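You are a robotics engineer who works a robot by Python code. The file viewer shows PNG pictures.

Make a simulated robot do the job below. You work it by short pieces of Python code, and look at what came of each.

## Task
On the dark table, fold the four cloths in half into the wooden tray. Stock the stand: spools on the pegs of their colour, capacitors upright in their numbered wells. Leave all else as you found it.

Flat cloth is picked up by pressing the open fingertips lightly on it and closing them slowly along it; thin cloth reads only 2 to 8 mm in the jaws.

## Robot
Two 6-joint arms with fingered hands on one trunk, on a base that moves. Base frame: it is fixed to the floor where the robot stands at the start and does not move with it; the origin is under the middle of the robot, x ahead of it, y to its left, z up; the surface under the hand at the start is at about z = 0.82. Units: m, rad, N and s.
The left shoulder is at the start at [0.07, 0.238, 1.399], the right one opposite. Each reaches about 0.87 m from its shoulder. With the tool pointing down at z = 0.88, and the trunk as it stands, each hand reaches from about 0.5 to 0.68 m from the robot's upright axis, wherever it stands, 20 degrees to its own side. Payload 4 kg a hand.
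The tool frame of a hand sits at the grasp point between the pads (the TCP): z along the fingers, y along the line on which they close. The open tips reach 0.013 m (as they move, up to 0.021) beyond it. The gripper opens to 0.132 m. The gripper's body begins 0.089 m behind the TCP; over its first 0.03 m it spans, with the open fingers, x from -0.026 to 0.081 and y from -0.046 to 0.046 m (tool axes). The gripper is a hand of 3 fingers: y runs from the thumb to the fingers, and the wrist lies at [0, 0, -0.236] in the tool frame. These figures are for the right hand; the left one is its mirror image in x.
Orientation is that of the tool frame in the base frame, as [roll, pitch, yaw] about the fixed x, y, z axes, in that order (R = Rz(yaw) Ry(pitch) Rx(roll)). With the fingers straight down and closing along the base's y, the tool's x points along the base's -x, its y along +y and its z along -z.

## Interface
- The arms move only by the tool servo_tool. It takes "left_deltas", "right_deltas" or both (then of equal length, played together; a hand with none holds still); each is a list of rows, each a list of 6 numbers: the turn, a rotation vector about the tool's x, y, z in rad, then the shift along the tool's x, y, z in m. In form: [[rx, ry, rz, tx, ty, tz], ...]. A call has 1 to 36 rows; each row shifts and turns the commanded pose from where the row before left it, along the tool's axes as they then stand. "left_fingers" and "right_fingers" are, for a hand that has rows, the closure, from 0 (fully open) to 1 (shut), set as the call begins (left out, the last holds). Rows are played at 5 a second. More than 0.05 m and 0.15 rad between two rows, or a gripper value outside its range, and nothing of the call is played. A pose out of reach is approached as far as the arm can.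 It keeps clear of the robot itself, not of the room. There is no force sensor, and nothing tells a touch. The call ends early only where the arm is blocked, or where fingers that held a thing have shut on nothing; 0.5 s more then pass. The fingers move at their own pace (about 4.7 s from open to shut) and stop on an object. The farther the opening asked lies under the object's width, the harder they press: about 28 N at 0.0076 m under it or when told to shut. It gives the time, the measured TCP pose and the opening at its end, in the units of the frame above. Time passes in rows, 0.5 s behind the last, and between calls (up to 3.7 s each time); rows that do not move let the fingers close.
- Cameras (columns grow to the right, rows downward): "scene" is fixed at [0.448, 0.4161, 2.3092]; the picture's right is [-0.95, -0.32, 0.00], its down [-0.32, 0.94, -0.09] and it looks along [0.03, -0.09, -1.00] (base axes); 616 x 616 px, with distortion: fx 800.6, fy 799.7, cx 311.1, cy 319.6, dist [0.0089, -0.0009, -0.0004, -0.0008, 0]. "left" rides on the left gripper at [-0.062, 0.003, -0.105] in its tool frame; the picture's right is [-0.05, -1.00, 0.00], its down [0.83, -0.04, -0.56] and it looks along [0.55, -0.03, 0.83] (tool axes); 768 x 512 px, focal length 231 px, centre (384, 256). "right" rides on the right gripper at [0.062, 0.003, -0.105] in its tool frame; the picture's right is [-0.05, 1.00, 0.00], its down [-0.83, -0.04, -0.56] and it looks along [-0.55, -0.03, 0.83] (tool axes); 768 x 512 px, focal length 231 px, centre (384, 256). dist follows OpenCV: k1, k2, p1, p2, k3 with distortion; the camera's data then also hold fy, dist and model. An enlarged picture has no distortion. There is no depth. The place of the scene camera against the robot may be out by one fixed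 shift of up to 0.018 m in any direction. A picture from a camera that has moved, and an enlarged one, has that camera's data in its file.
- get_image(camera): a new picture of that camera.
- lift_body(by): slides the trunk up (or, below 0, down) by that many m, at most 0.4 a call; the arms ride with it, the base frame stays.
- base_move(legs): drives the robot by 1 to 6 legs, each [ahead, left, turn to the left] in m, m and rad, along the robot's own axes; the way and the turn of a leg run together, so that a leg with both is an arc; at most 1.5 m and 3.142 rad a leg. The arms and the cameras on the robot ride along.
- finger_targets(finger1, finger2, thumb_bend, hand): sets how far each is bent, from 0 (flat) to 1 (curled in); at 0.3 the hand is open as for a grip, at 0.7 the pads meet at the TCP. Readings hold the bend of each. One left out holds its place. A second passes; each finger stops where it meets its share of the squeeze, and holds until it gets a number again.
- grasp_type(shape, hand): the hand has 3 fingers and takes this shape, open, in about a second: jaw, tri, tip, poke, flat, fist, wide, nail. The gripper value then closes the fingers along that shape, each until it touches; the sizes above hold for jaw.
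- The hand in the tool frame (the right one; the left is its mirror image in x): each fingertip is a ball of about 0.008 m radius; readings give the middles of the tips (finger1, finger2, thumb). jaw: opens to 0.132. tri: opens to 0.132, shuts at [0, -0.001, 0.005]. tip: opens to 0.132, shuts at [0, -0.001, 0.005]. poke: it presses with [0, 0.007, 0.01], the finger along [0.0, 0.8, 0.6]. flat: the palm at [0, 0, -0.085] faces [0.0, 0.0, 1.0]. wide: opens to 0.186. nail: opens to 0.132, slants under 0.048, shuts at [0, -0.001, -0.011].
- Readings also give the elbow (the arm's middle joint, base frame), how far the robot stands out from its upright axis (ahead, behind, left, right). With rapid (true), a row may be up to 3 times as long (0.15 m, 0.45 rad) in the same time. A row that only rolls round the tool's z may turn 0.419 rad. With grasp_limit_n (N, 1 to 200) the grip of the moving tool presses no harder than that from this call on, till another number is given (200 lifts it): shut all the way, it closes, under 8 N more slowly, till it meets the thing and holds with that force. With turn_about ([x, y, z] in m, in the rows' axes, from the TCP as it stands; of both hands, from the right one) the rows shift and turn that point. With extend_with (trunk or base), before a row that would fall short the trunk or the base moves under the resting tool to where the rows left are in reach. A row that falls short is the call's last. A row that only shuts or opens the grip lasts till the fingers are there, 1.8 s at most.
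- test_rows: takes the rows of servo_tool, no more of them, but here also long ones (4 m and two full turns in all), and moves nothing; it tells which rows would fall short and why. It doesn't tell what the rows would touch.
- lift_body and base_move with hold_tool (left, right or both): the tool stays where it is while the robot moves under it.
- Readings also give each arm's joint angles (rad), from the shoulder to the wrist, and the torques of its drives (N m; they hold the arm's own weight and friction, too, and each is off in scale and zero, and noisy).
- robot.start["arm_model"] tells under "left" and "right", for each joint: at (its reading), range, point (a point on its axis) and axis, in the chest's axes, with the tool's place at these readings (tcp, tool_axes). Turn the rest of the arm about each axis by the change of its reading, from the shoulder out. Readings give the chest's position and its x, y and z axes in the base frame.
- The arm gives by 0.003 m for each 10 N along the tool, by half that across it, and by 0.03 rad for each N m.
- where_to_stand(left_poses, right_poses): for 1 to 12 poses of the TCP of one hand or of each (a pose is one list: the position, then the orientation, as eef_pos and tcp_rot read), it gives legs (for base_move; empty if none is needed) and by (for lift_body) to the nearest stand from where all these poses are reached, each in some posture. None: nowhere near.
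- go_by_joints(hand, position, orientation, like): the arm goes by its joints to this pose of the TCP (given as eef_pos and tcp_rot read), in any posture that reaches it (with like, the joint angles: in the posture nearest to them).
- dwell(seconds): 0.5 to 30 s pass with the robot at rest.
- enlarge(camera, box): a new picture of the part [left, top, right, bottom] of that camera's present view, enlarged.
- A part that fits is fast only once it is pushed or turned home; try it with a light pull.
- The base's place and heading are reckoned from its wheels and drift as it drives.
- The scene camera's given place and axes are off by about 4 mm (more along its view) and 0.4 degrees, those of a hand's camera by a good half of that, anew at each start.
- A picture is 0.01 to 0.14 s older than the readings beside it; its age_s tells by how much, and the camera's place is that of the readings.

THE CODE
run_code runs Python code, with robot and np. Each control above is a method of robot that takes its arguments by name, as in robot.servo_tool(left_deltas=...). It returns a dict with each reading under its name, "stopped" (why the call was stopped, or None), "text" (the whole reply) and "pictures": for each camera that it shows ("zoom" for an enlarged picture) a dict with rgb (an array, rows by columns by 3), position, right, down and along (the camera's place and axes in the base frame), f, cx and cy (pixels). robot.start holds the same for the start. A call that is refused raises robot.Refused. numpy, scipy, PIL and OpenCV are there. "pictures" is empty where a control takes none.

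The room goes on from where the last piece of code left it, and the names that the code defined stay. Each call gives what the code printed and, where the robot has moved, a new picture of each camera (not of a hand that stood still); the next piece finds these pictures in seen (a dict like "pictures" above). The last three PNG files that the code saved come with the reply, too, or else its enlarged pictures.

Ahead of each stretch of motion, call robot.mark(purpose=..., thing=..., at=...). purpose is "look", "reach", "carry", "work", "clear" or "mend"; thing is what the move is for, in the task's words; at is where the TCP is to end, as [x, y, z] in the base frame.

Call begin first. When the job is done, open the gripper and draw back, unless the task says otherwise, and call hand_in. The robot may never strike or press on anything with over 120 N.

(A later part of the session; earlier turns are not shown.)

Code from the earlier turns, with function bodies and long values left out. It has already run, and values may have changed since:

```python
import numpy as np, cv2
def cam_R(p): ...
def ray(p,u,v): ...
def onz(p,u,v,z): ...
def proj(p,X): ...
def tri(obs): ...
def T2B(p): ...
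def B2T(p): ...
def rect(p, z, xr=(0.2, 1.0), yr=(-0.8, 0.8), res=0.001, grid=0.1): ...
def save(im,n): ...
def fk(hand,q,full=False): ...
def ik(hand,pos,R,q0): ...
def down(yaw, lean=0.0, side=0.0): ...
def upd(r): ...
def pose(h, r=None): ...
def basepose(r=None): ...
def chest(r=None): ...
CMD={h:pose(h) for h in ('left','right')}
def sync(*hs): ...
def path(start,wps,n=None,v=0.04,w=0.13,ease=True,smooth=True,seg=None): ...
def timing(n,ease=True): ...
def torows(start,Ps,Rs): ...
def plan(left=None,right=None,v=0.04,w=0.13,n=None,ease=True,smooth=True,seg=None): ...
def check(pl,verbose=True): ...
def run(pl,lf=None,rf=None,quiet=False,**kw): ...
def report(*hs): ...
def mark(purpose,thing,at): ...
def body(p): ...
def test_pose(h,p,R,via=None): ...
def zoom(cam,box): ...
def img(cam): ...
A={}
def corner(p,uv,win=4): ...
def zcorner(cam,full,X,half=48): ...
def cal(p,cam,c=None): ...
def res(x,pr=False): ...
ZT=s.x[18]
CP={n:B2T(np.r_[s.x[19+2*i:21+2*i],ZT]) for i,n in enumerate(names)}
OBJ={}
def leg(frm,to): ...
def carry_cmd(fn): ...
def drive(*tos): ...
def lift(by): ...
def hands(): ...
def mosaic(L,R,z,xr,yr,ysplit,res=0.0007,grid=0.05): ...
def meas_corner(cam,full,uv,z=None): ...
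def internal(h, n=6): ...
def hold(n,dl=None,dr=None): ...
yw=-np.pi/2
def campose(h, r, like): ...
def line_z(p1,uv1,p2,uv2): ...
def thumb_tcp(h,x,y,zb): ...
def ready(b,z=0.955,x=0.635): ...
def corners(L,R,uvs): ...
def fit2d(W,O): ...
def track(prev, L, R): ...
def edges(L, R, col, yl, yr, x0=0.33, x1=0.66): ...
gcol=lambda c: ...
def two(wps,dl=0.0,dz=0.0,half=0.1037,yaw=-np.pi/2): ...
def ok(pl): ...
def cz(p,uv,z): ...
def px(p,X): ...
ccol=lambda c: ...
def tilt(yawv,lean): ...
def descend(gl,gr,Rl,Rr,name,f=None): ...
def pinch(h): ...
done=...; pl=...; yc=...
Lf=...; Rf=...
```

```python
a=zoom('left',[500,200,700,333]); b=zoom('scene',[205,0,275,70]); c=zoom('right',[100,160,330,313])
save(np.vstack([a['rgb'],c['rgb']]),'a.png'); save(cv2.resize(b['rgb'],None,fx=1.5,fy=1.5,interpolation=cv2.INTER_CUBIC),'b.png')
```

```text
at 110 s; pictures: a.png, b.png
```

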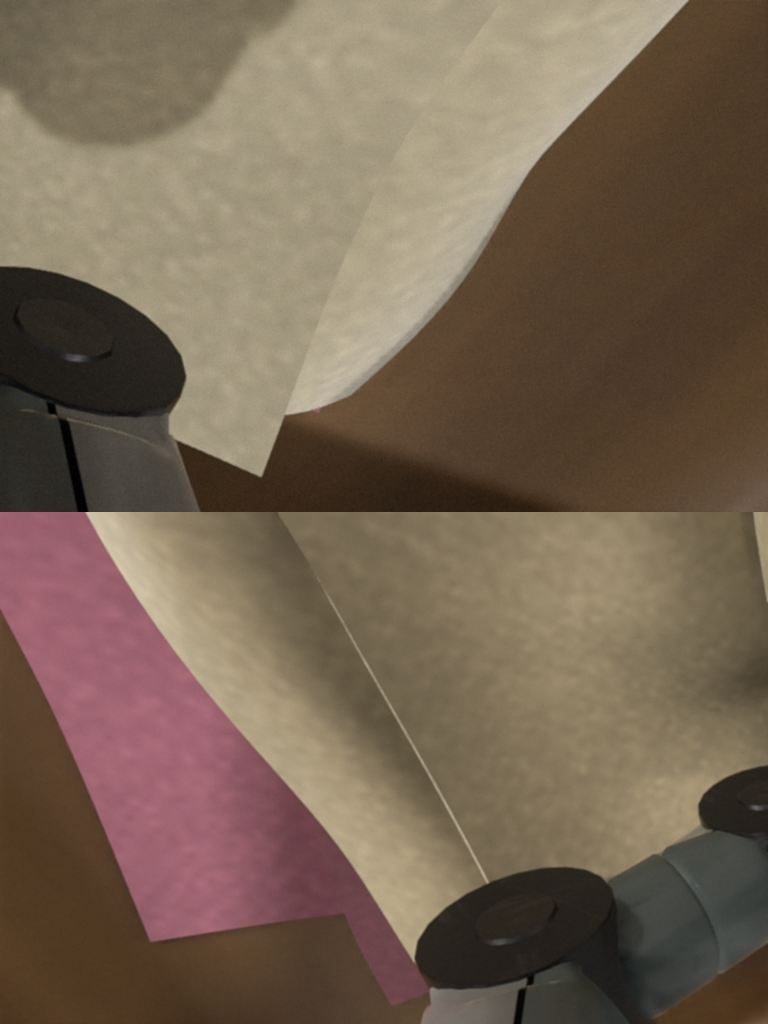

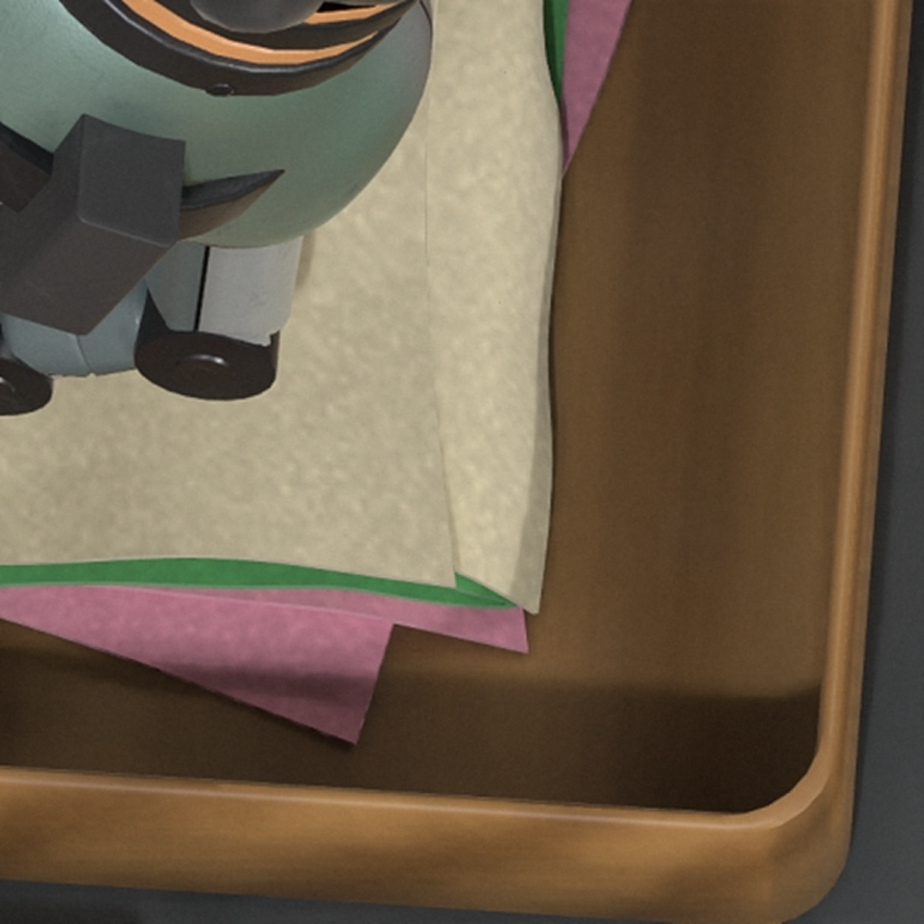

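```python
b=basepose(); ym=b[1]+0.635*b[2]
pl=plan(**two([(0.797,yc,0.864,0.52),(0.799,yc,0.874,0.52),(0.780,yc,0.915,0.38),(b[0]+0.637,ym,0.965,0.0)],dl=[0.016,0.015,0.010,0.005],dz=[0.002,0.002,0,0],half=0.099,yaw=yw-0.035),seg=[2.5,2,2.3,4.2],n=11,ease=False)
if ok(pl):
    mark('clear','cream cloth',pl['right'][1][-1])
    r=run(pl,lf=0.64,rf=0.64)
    z1=zoom('scene',[150,0,280,110]); Lf,Rf=hands()
    save(z1['rgb'],'a.png'); save(mosaic(Lf,Rf,0.84,(0.65,0.87),(-0.69,-0.33),-0.495,res=0.0004),'b.png')
```

```text
left pos [ 0.6931 -0.394   0.9652] err mm [-0.6  0.5  0.2] rot err [-0.005  0.001 -0.002] w 0.0486 tips [[-0.0116, 0.0312, 0.0049], [0.0118, 0.032, 0.0044], [0.0002, -0.033, 0.0033]] 
   q [0.873, -0.26, 0.0, 1.007, -0.171, -1.887, 0.145] tau [19.59, -2.13, -1.65, 6.2, 0.23, 0.08, 0.2]
right pos [ 0.6884 -0.5927  0.9646] err mm [-0.4 -0.2 -0.4] rot err [-0.002  0.002 -0.002] w 0.0474 tips [[0.0117, 0.0325, 0.0057], [-0.0129, 0.0323, 0.0046], [0.0007, -0.0326, 0.0048]] 
   q [0.89, -0.278, 0.0, 0.967, -0.183, -1.871, 0.166] tau [16.2, -2.94, 0.2, 5.08, 0.03, 0.12, 0.06]
t 113.6 base [ 0.0518 -0.4743 -0.0303] chest z 1.3085
at 114 s; pictures: scene, right, left, a.png, b.png
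```

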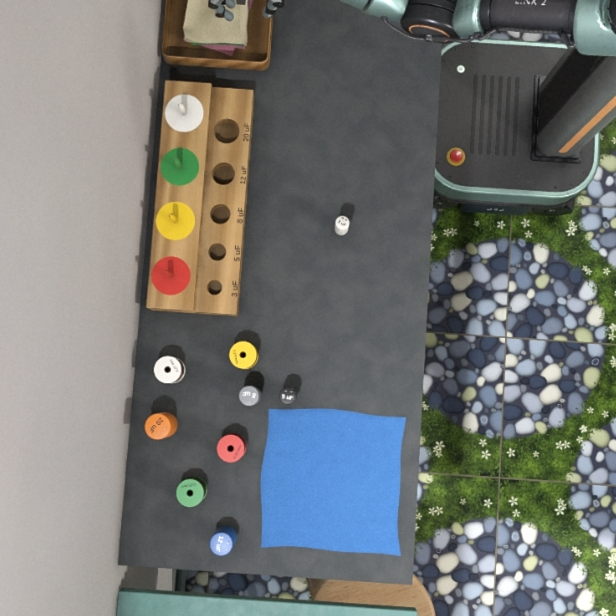

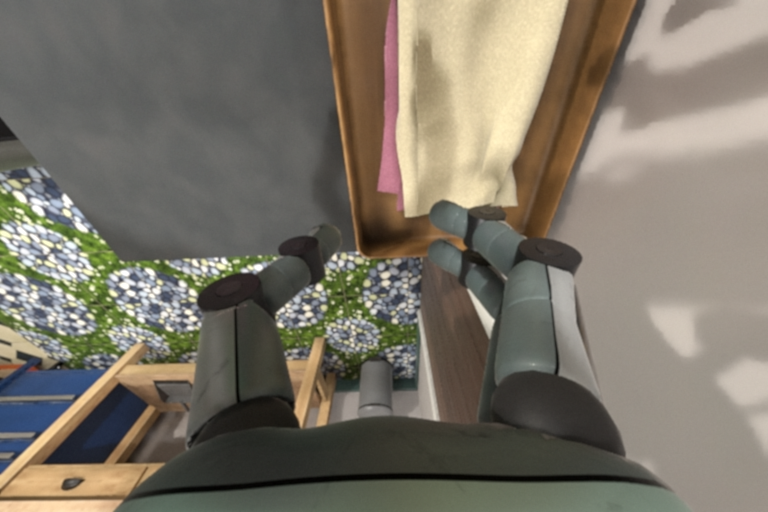

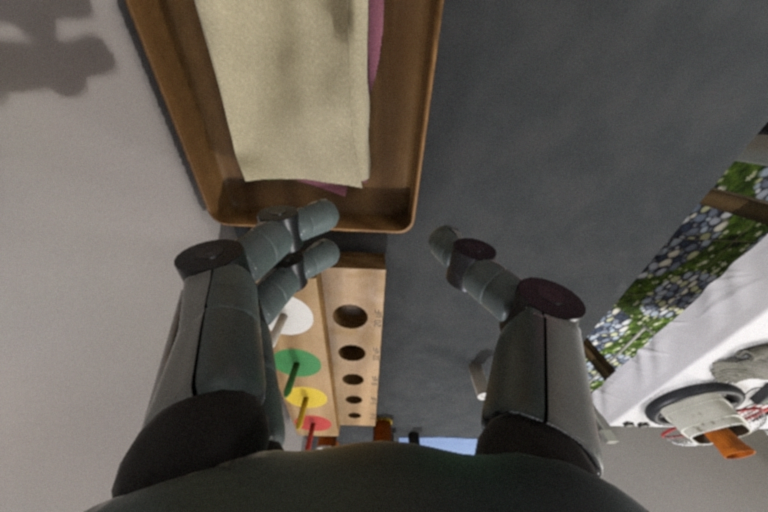

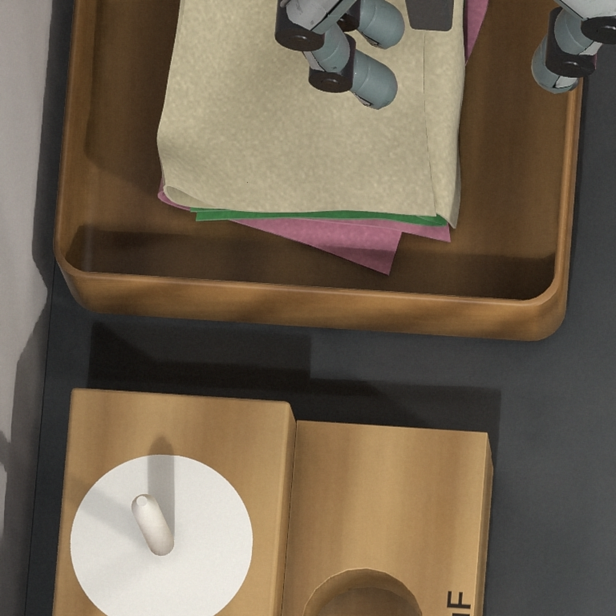

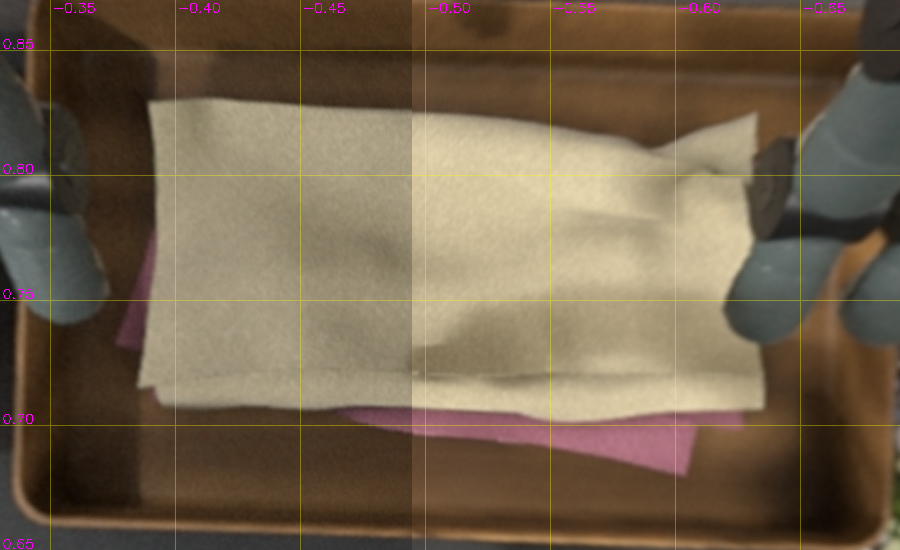

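```python
mark('reach','blue cloth',[0.525,0.325,0.965])
r=drive((-0.108,0.435,-0.028)); report()
La_,Ra_=hands()
```

```text
legs [[-0.186  0.904  0.002]] -> [-0.101   0.4448 -0.0533]
left pos [0.5373 0.5117 0.9647] err mm [-5.4  1.9 -0.2] rot err [-0.003 -0.     0.004] w 0.0486 tips [[-0.0116, 0.0312, 0.0049], [0.0118, 0.032, 0.0044], [0.0002, -0.033, 0.0033]] 
   q [0.876, -0.26, 0.0, 1.0, -0.169, -1.883, 0.145] tau [18.54, -3.03, -1.95, 6.46, 0.01, -0.04, 0.15]
right pos [0.528  0.3134 0.9643] err mm [-5.1  1.4 -0.6] rot err [-0.002  0.004  0.002] w 0.0474 tips [[0.0117, 0.0325, 0.0057], [-0.0129, 0.0323, 0.0046], [0.0007, -0.0326, 0.0048]] 
   q [0.89, -0.278, 0.0, 0.967, -0.183, -1.871, 0.166] tau [15.65, -3.46, 0.19, 5.61, 0.06, -0.07, 0.04]
t 118.6 base [-0.101   0.4448 -0.0533] chest z 1.3084
at 119 s; pictures: scene, right, left
```

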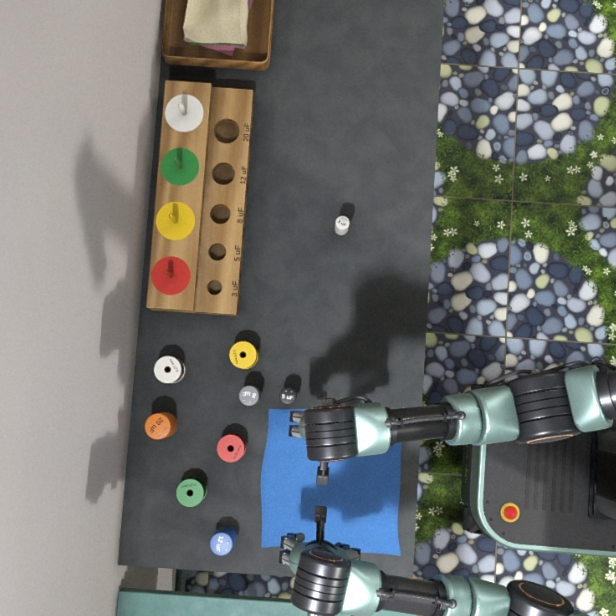

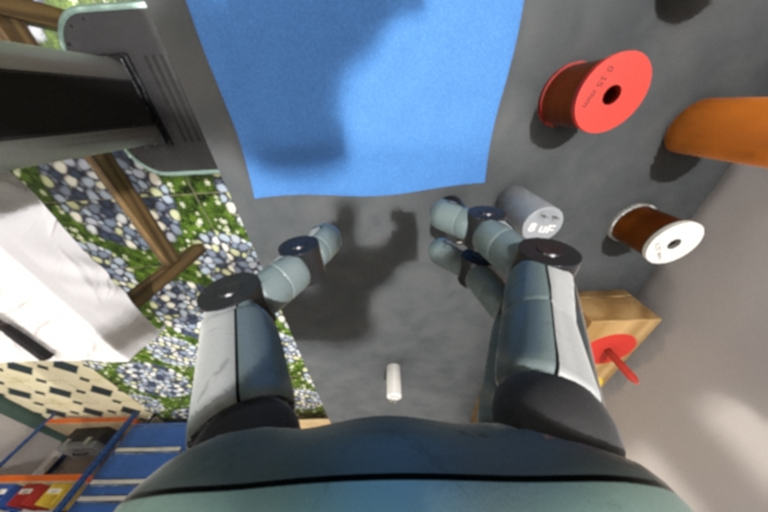

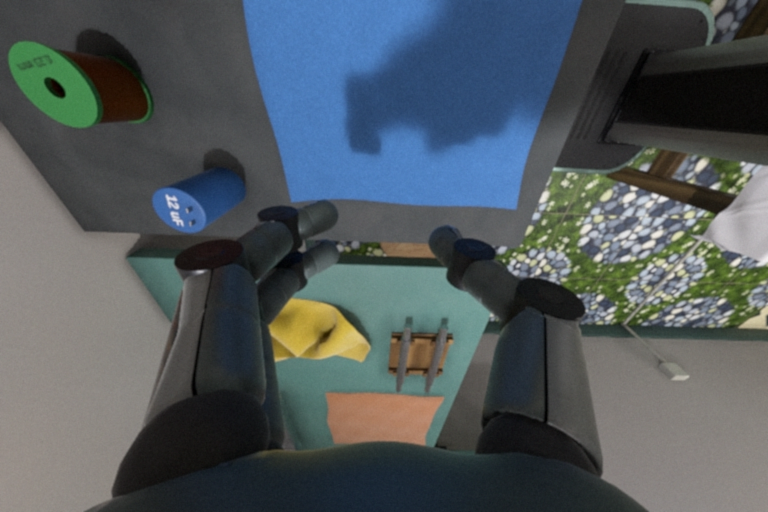

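```python
G0=corners(La_,Ra_,dict(fl=(292,203),nl=(517,210),nr=(254,198),fr=(485,182)))
print(G0); W2O=fit2d([CP['b_'+k] for k in G0],list(G0.values()))
print('8uF',W2O(OBJ['8']),'5uF',W2O(OBJ['5']))
bcol=lambda c:(c[:,2]>1.45*c[:,0])&(c[:,2]>60)
for y in (0.103,0.09,0.07): print(y,edges(La_,Ra_,bcol,0.42+y,0.42-y,0.37,0.66).tolist())
save(mosaic(La_,Ra_,ZT,(0.35,0.68),(0.24,0.6),0.415,res=0.0004),'b.png')
A['Lb']=La_;A['Rb']=Ra_;A['W2Ob']=W2O
A['Rb_s']=cal(zoom('right',[480,30,768,280]),'right'); A['Lb_s']=cal(zoom('left',[0,20,300,250]),'left')
```

```text
{'fl': array([0.6393, 0.5438, 0.8215]), 'nl': array([0.3883, 0.551 , 0.8215]), 'nr': array([0.3809, 0.302 , 0.8215]), 'fr': array([0.6341, 0.2932, 0.8215])}
odom turn -0.0374 shift at the place [ 0.0132 -0.0212] resid mm [[0.6, -0.6], [-1.2, 0.6], [0.4, -0.1], [0.1, 0.0]]
8uF [0.6657 0.2689 0.8823] 5uF [0.5979 0.268  0.8779]
0.103 [[0.391, 0.6410000000000002], [0.3835, 0.6345000000000003]]
0.09 [[0.393, 0.6410000000000002], [0.386, 0.6345000000000003]]
0.07 [[0.3935, 0.6410000000000002], [0.389, 0.6360000000000002]]
at 119 s; pictures: b.png
```

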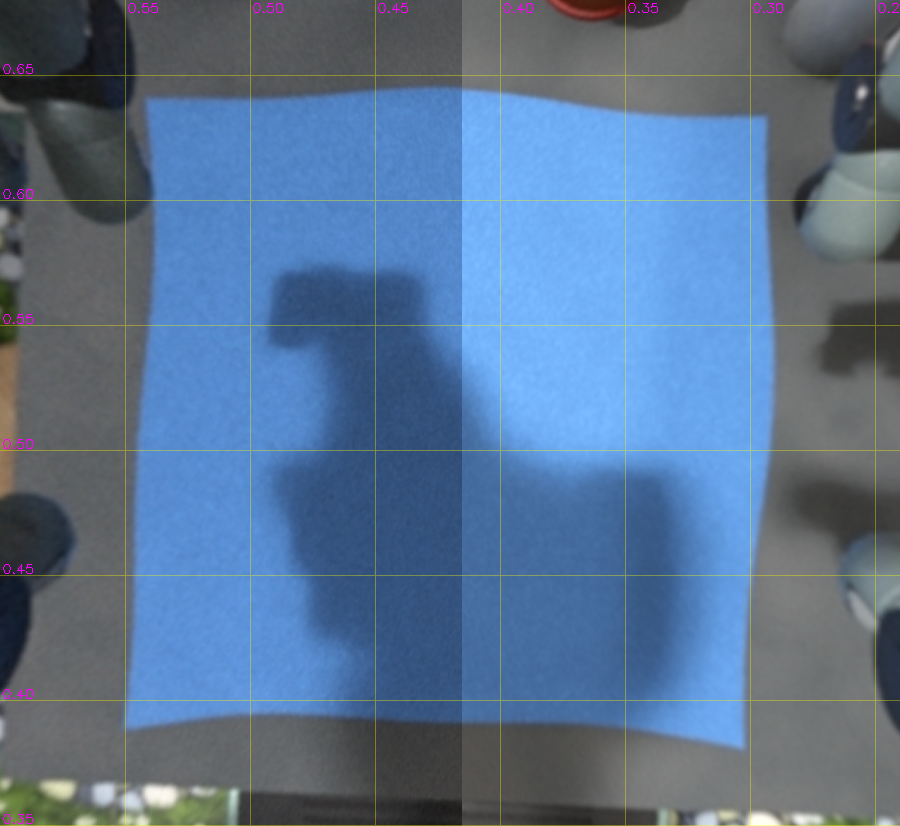

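```python
for h in ('left','right'): CMD[h]=internal(h)
gl=np.array([0.517,0.518,0.8303]); gr=np.array([0.511,0.316,0.8303]); ywg=yw-0.028
Rl,Rr=tilt(ywg,0.012),tilt(ywg,0.004)
r=descend(gl,gr,Rl,Rr,'blue cloth',f=0.66)
Lb_,Rb_=hands(); E0=edges(Lb_,Rb_,bcol,gl[1]-0.012,gr[1]+0.012,0.37,0.66); print(E0)
```

```text
left pos [0.5169 0.5195 0.8346] err mm [-0.1  1.5  4.3] rot err [ 0.005  0.001 -0.002] w 0.0441 tips [[-0.012, 0.0298, 0.0048], [0.0116, 0.0297, 0.0044], [-0.0004, -0.0311, 0.0043]] 
   q [0.733, -0.237, 0.0, 0.836, -0.183, -1.573, 0.18] tau [14.65, -2.57, -1.83, 3.78, 0.45, 0.36, 0.22]
right pos [0.5116 0.3162 0.8343] err mm [0.6 0.2 4. ] rot err [-0.004 -0.001 -0.003] w 0.0453 tips [[0.0117, 0.0298, 0.0056], [-0.0118, 0.03, 0.0047], [0.0008, -0.0318, 0.0034]] 
   q [0.784, -0.253, 0.0, 0.742, -0.183, -1.534, 0.166] tau [11.4, -3.38, 0.17, 3.61, -0.07, 0.15, 0.06]
t 120.7 base [-0.101   0.4451 -0.0533] chest z 1.3087
[[0.3935 0.6405]
 [0.3865 0.6335]]
at 121 s; pictures: scene, right, left
```

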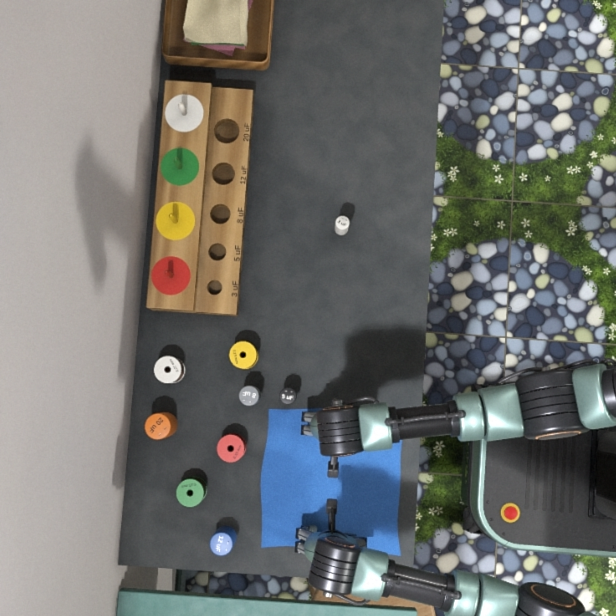

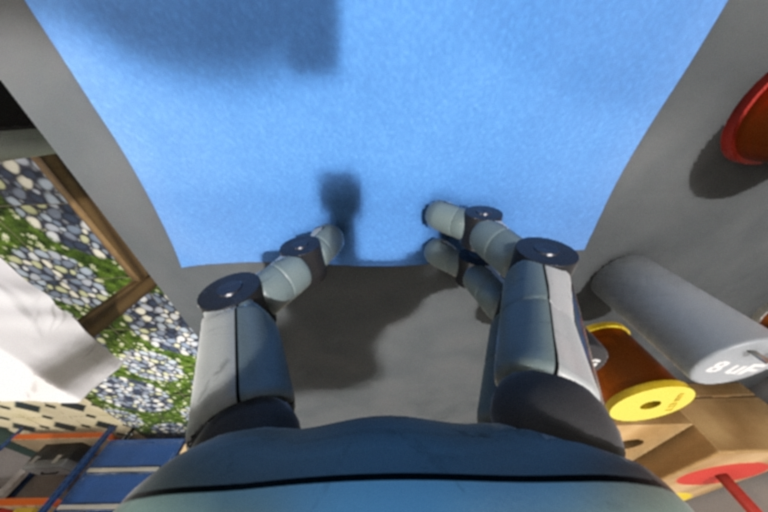

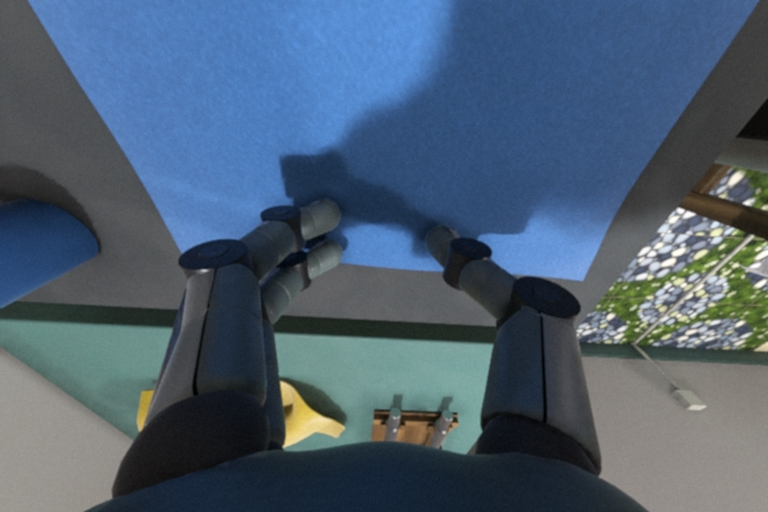

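```python
mark('work','blue cloth',gr)
pl=plan(left=[(gl+[0,0,-0.0012],Rl)],right=[(gr+[0,0,-0.0012],Rr)],n=9,ease=False)
r=run(pl,lf=1.0,rf=1.0)
Le_,Re_=hands(); E1=edges(Le_,Re_,bcol,gl[1]-0.012,gr[1]+0.012,0.37,0.66); print(E1,E1-E0)
for i,h in enumerate(('left','right')): c=pinch(h)[0]; print(h,'near',c-E1[i,0],'far',E1[i,1]-c)
a=zoom('right',[300,160,470,283]); b=zoom('left',[320,160,490,283]); save(np.vstack([a['rgb'],b['rgb']]),'a.png')
```

```text
left pos [0.5172 0.519  0.8332] err mm [0.2 1.  4.1] rot err [ 0.005 -0.001 -0.   ] w 0.0069 tips [[-0.0124, 0.0018, 0.0015], [0.0122, 0.0015, 0.003], [-0.0001, -0.01, 0.0006]] 
   q [0.731, -0.237, 0.0, 0.834, -0.183, -1.569, 0.182] tau [15.29, -1.44, -1.71, 4.52, -0.16, -0.07, 0.19]
right pos [0.5113 0.3167 0.8328] err mm [0.3 0.7 3.7] rot err [ 0.     0.002 -0.003] w 0.0093 tips [[0.0121, 0.0041, 0.0025], [-0.012, 0.0074, 0.0031], [-0.0001, -0.0057, -0.001]] 
   q [0.785, -0.253, 0.0, 0.737, -0.178, -1.534, 0.166] tau [12.66, -2.24, 0.21, 4.27, -0.49, 0.12, 0.0]
t 124.3 base [-0.101   0.4451 -0.0533] chest z 1.3085
[[0.4135 0.609 ]
 [0.4105 0.61  ]] [[ 0.02   -0.0315]
 [ 0.024  -0.0235]]
left near 0.0995004944764632 far 0.09599950552353698
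right near 0.10085299473050419 far 0.09864700526949599
at 124 s; pictures: scene, right, left, a.png
```

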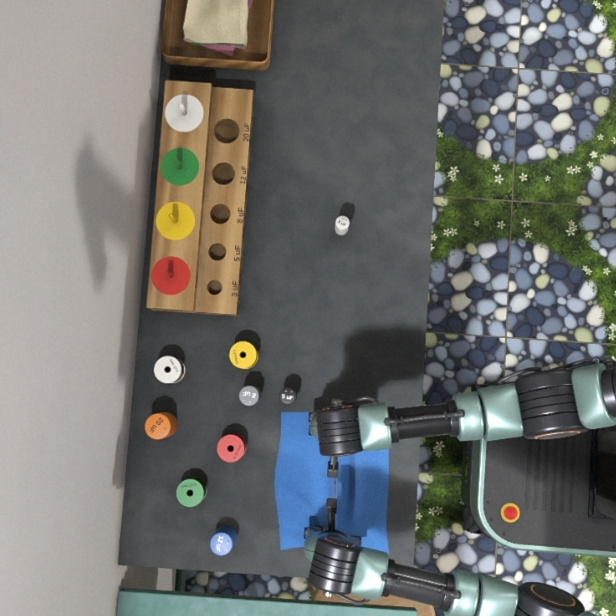

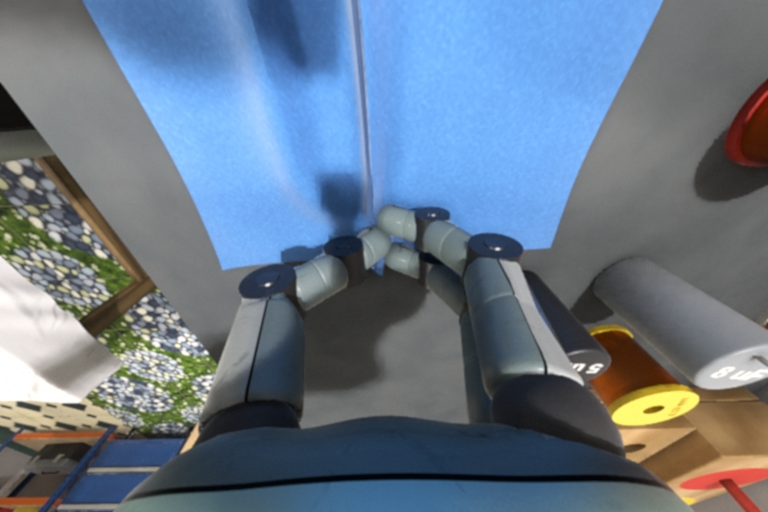

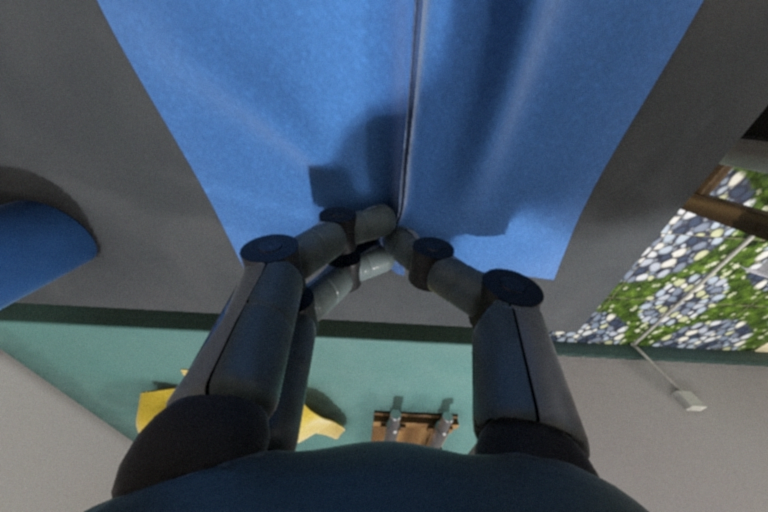

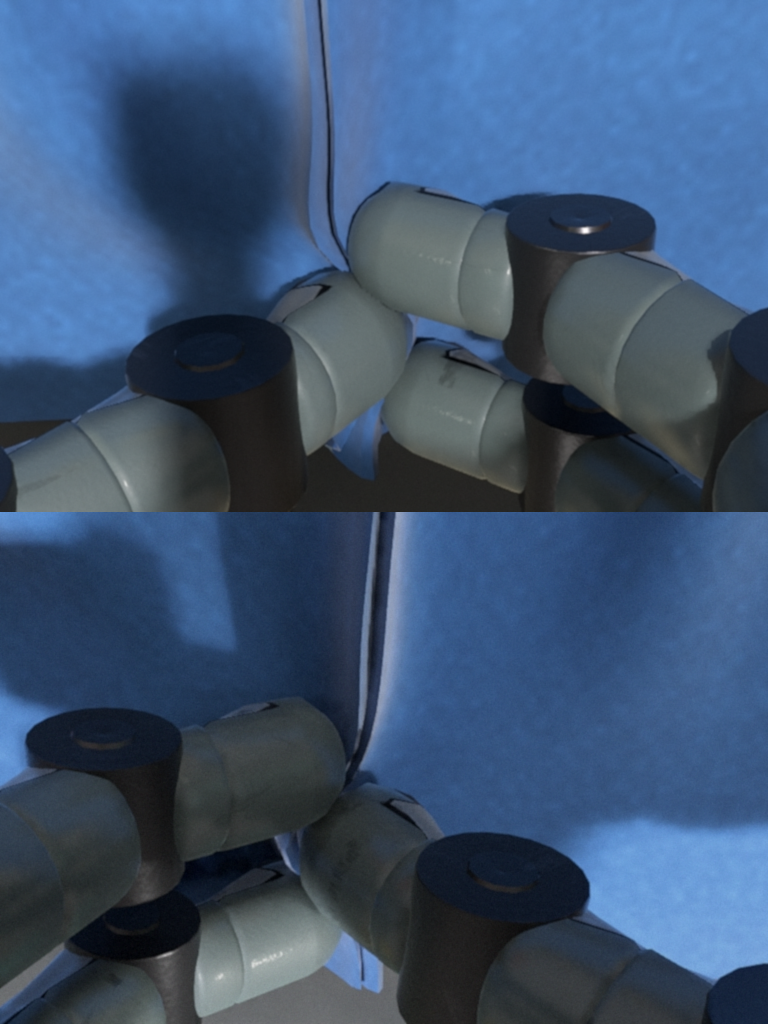

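```python
b=basepose(); ym=lambda x:b[1]+x*b[2]
pl=plan(**two([(0.516,0.419,0.89,0.01),(0.535,0.417,0.965,0.06),(0.575,0.411,1.01,0.18),(0.619,ym(0.72),1.02,0.3)],dl=[0.006,0.008,0.012,0.014],half=0.100,yaw=yw-0.04),v=0.024,w=0.075)
tc=W2O([0.7685,-0.4835,0.826]); print(tc)
if ok(pl):
    mark('carry','blue cloth',pl['right'][1][-1])
    r=run(pl)
    Le_,Re_=hands(); save(np.hstack([Le_['rgb'],Re_['rgb']]),'a.png')
```

```text
[ 0.7469 -0.5142  0.826 ]
left pos [0.6334 0.507  1.0206] err mm [0.4 0.3 0.6] rot err [-0.002  0.005  0.005] w 0.0057 tips [[-0.0124, 0.0018, 0.0015], [0.0119, -0.0007, 0.0042], [-0.0001, -0.01, 0.0006]] 
   q [1.058, -0.25, 0.0, 0.81, -0.195, -1.588, 0.185] tau [20.63, -0.92, -1.89, 7.26, -0.49, 0.25, 0.11]
right pos [0.6205 0.3074 1.0206] err mm [1.5 0.7 0.6] rot err [-0.002  0.001 -0.004] w 0.0 tips [[0.0114, -0.003, 0.0019], [-0.012, 0.0002, 0.0021], [0.0005, -0.001, -0.0011]] 
   q [1.038, -0.251, 0.0, 0.845, -0.173, -1.595, 0.161] tau [16.9, -1.05, 0.2, 5.83, -0.55, 0.12, 0.01]
t 127.1 base [-0.101   0.4451 -0.0533] chest z 1.3084
at 128 s; pictures: scene, right, left, a.png
```

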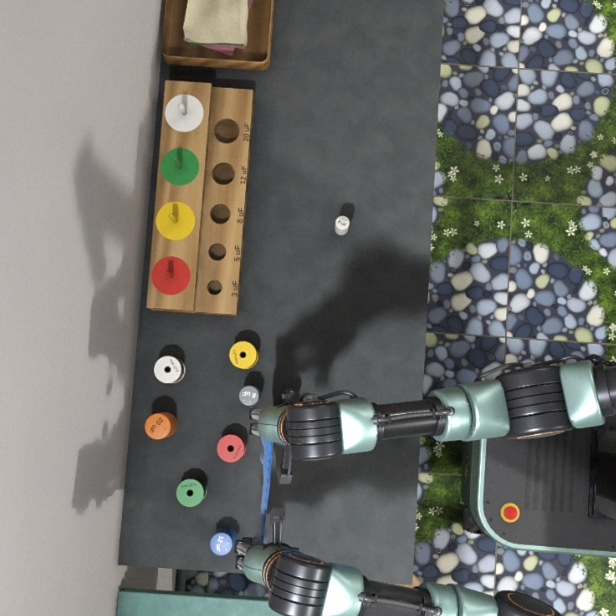

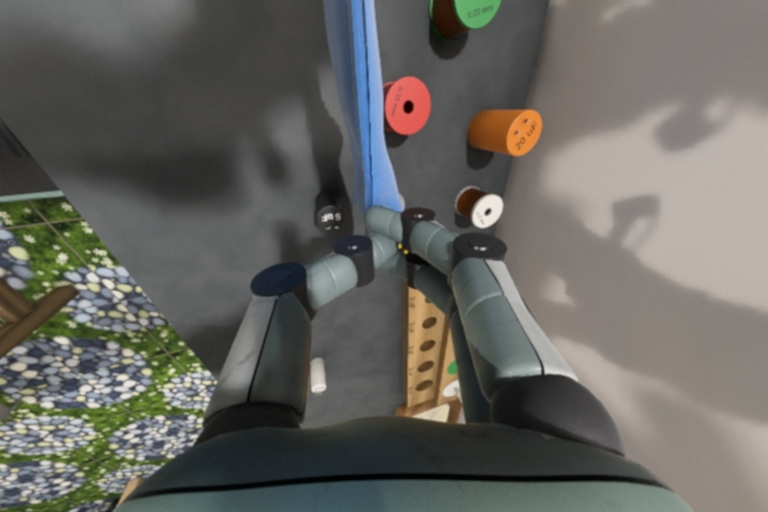

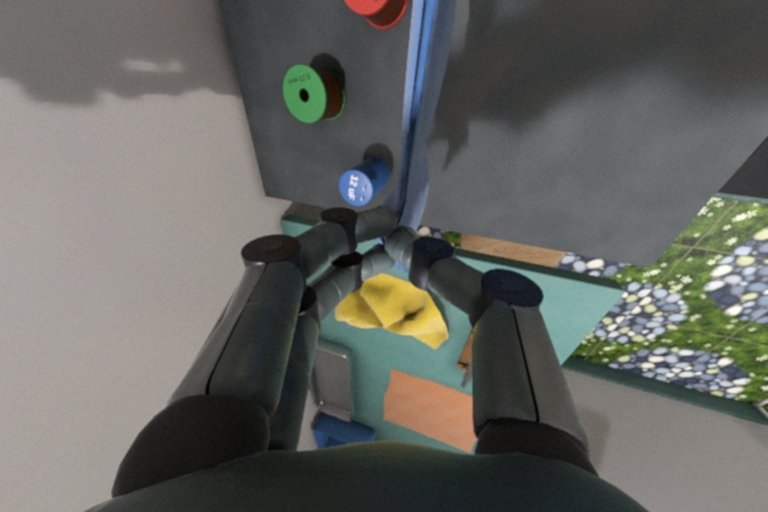

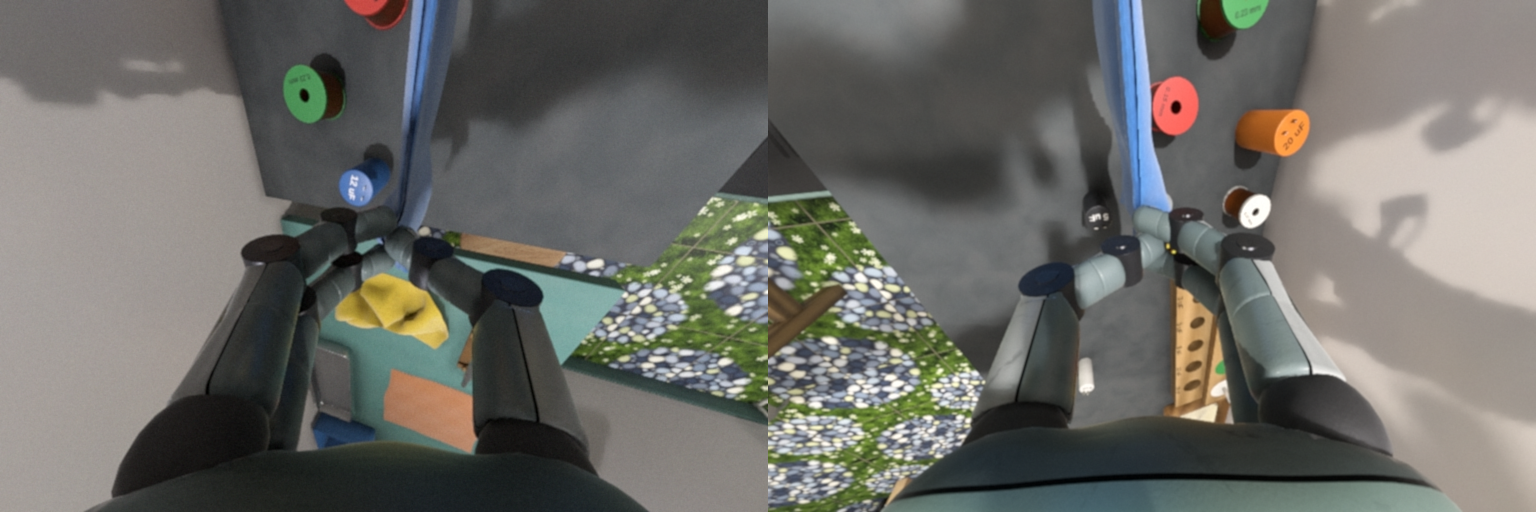

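```python
a=zoom('right',[310,160,480,283]); b=zoom('scene',[225,385,325,485]); save(a['rgb'],'a.png'); save(b['rgb'],'b.png')
```

```text
at 128 s; pictures: a.png, b.png
```

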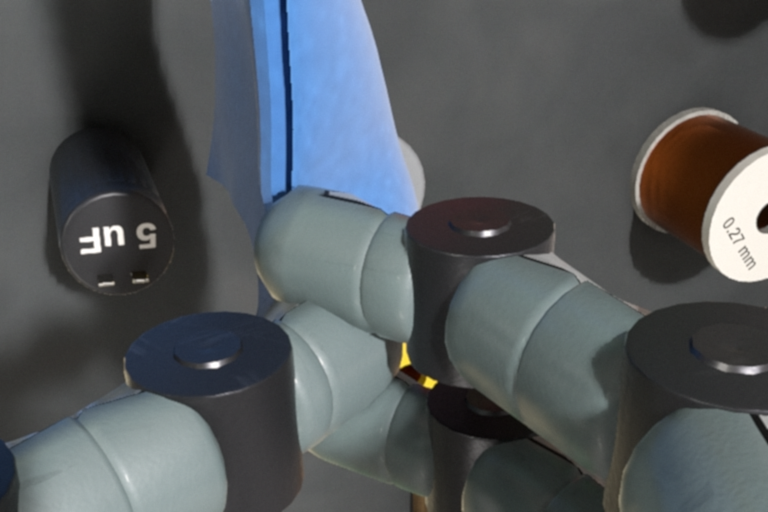

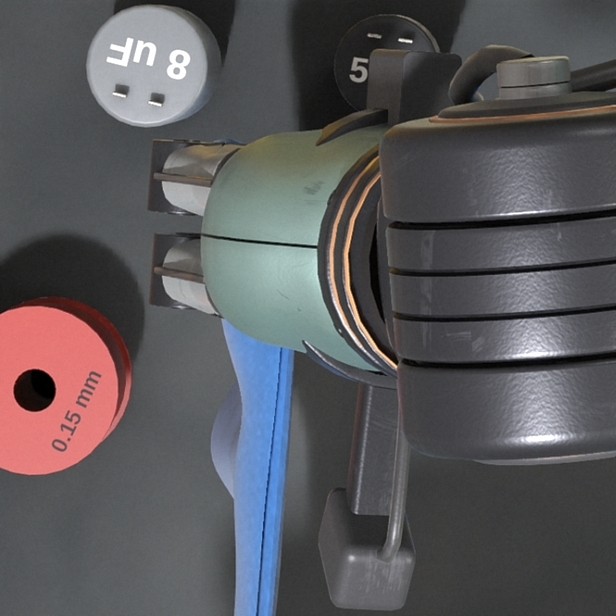

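```python
mark('carry','blue cloth',[0.765,-0.615,1.02])
r=drive((0.046,-0.478,-0.048)); report()
z1=zoom('scene',[150,0,280,110]); Lf,Rf=hands()
save(z1['rgb'],'a.png'); save(mosaic(Lf,Rf,0.857,(0.62,0.9),(-0.72,-0.32),-0.52,res=0.0004),'b.png')
for h in ('left','right'): CMD[h]=internal(h); print(CMD[h][0],pinch(h))
```

```text
legs [[ 0.194 -0.914  0.005]] -> [ 0.0513 -0.5026 -0.0413]
left pos [ 0.7865 -0.4302  1.0204] err mm [2.  2.  0.4] rot err [-0.002  0.005 -0.004] w 0.0057 tips [[-0.0124, 0.0018, 0.0015], [0.0119, -0.0007, 0.0042], [-0.0001, -0.01, 0.0006]] 
   q [1.058, -0.25, 0.0, 0.808, -0.195, -1.587, 0.185] tau [20.79, -0.89, -1.81, 7.23, -0.39, 0.13, 0.18]
right pos [ 0.7739 -0.6305  1.0198] err mm [ 0.9  1.9 -0.2] rot err [-0.001  0.001 -0.01 ] w 0.0 tips [[0.0114, -0.003, 0.0019], [-0.0131, -0.0012, 0.0022], [-0.0004, 0.0009, -0.0004]] 
   q [1.037, -0.251, 0.0, 0.848, -0.173, -1.597, 0.159] tau [17.1, -1.11, 0.2, 5.89, -0.39, 0.13, 0.03]
t 133.6 base [ 0.0513 -0.5026 -0.0413] chest z 1.3084
[ 0.786  -0.43    1.0204] [ 0.7825 -0.4302  1.0174]
[ 0.773  -0.6295  1.0206] [ 0.7735 -0.6311  1.0188]
at 134 s; pictures: scene, right, left, a.png, b.png
```

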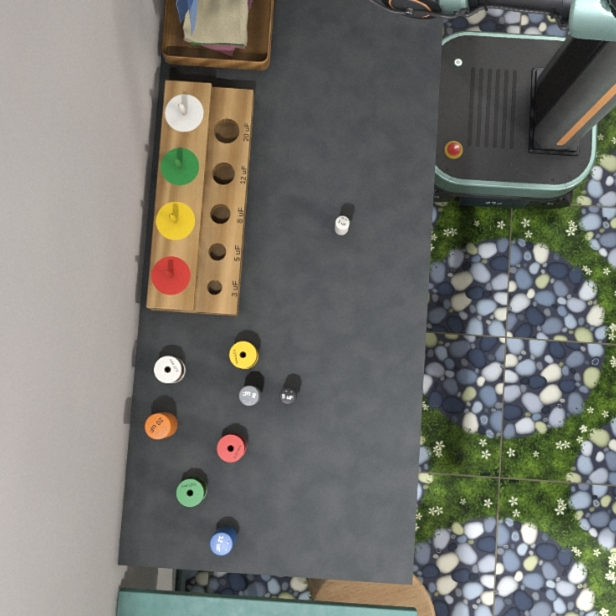

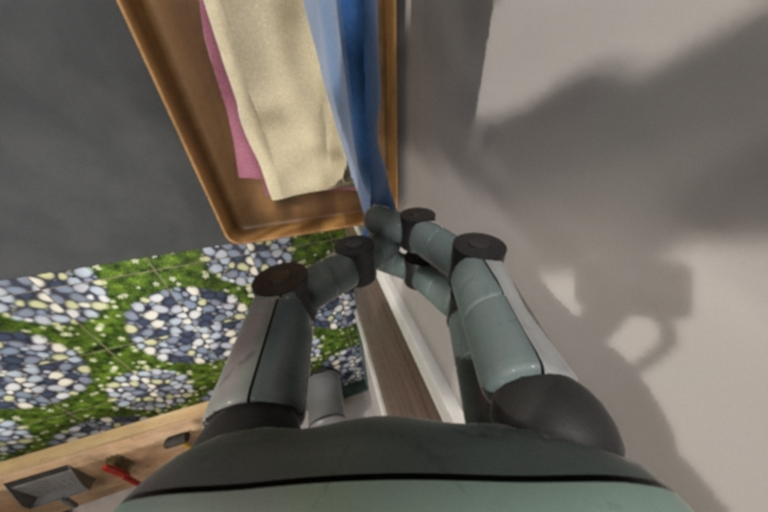

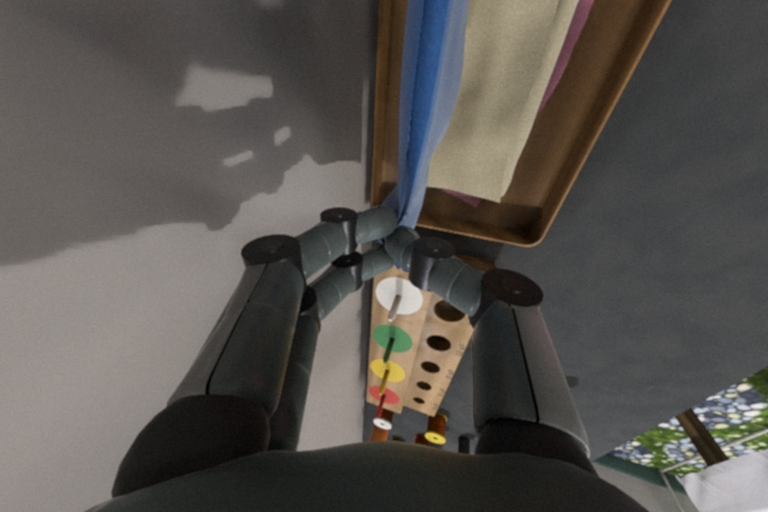

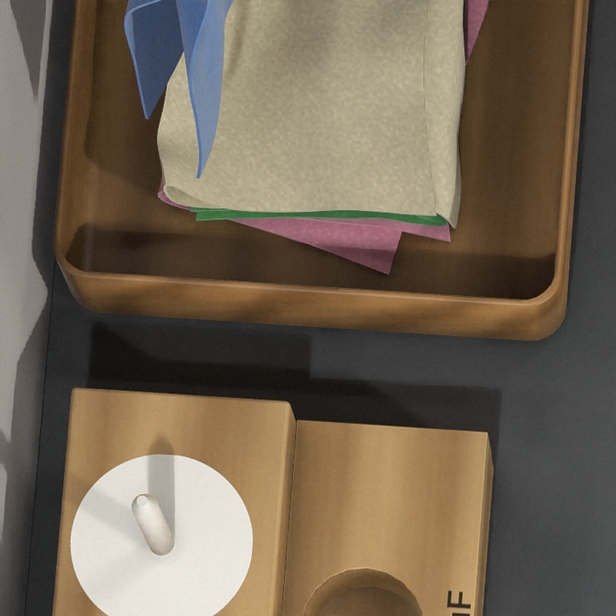

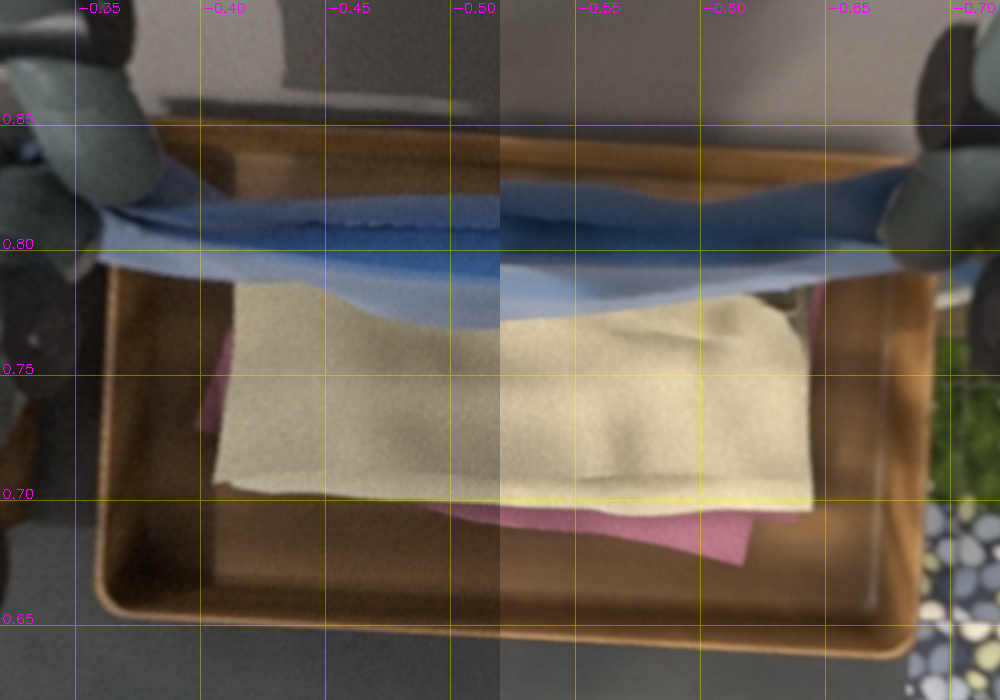

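```python
done=False
for yc in (-0.526,-0.53):
    LAY=[(0.806,yc,0.965,0.48),(0.799,yc,0.936,0.45),(0.762,yc,0.897,0.33),(0.728,yc,0.873,0.23),(0.709,yc,0.865,0.17)]
    pl=plan(**two(LAY,dl=0.014,half=0.0985,yaw=yw-0.05),v=0.017,w=0.06)
    if ok(pl): done=True; break
if done:
    print(yc); mark('work','blue cloth',pl['right'][1][-1])
    r=run(pl)
    z1=zoom('scene',[150,0,280,110]); Lf,Rf=hands()
    save(z1['rgb'],'a.png'); save(mosaic(Lf,Rf,0.845,(0.63,0.86),(-0.71,-0.35),yc,res=0.0004),'b.png')
```

```text
-0.526
left pos [ 0.7222 -0.4279  0.8649] err mm [-0.8 -0.4 -0.1] rot err [0.004 0.002 0.002] w 0.0033 tips [[-0.012, 0.0031, 0.003], [0.0119, -0.0007, 0.0042], [0.0006, -0.0088, 0.0012]] 
   q [0.805, -0.25, 0.0, 0.799, -0.213, -1.452, 0.175] tau [18.97, -3.34, -1.45, 6.38, 0.06, 0.18, 0.2]
right pos [ 0.7093 -0.6255  0.8649] err mm [ 0.3 -1.  -0.1] rot err [0.001 0.    0.   ] w 0.0069 tips [[0.0123, 0.0056, 0.006], [-0.0109, 0.0065, 0.0047], [0.0004, -0.0101, 0.001]] 
   q [0.784, -0.255, 0.0, 0.834, -0.201, -1.461, 0.175] tau [15.97, -4.06, 0.26, 5.27, -0.03, 0.17, 0.06]
t 137.7 base [ 0.0513 -0.5027 -0.0413] chest z 1.3085
at 138 s; pictures: scene, right, left, a.png, b.png
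```

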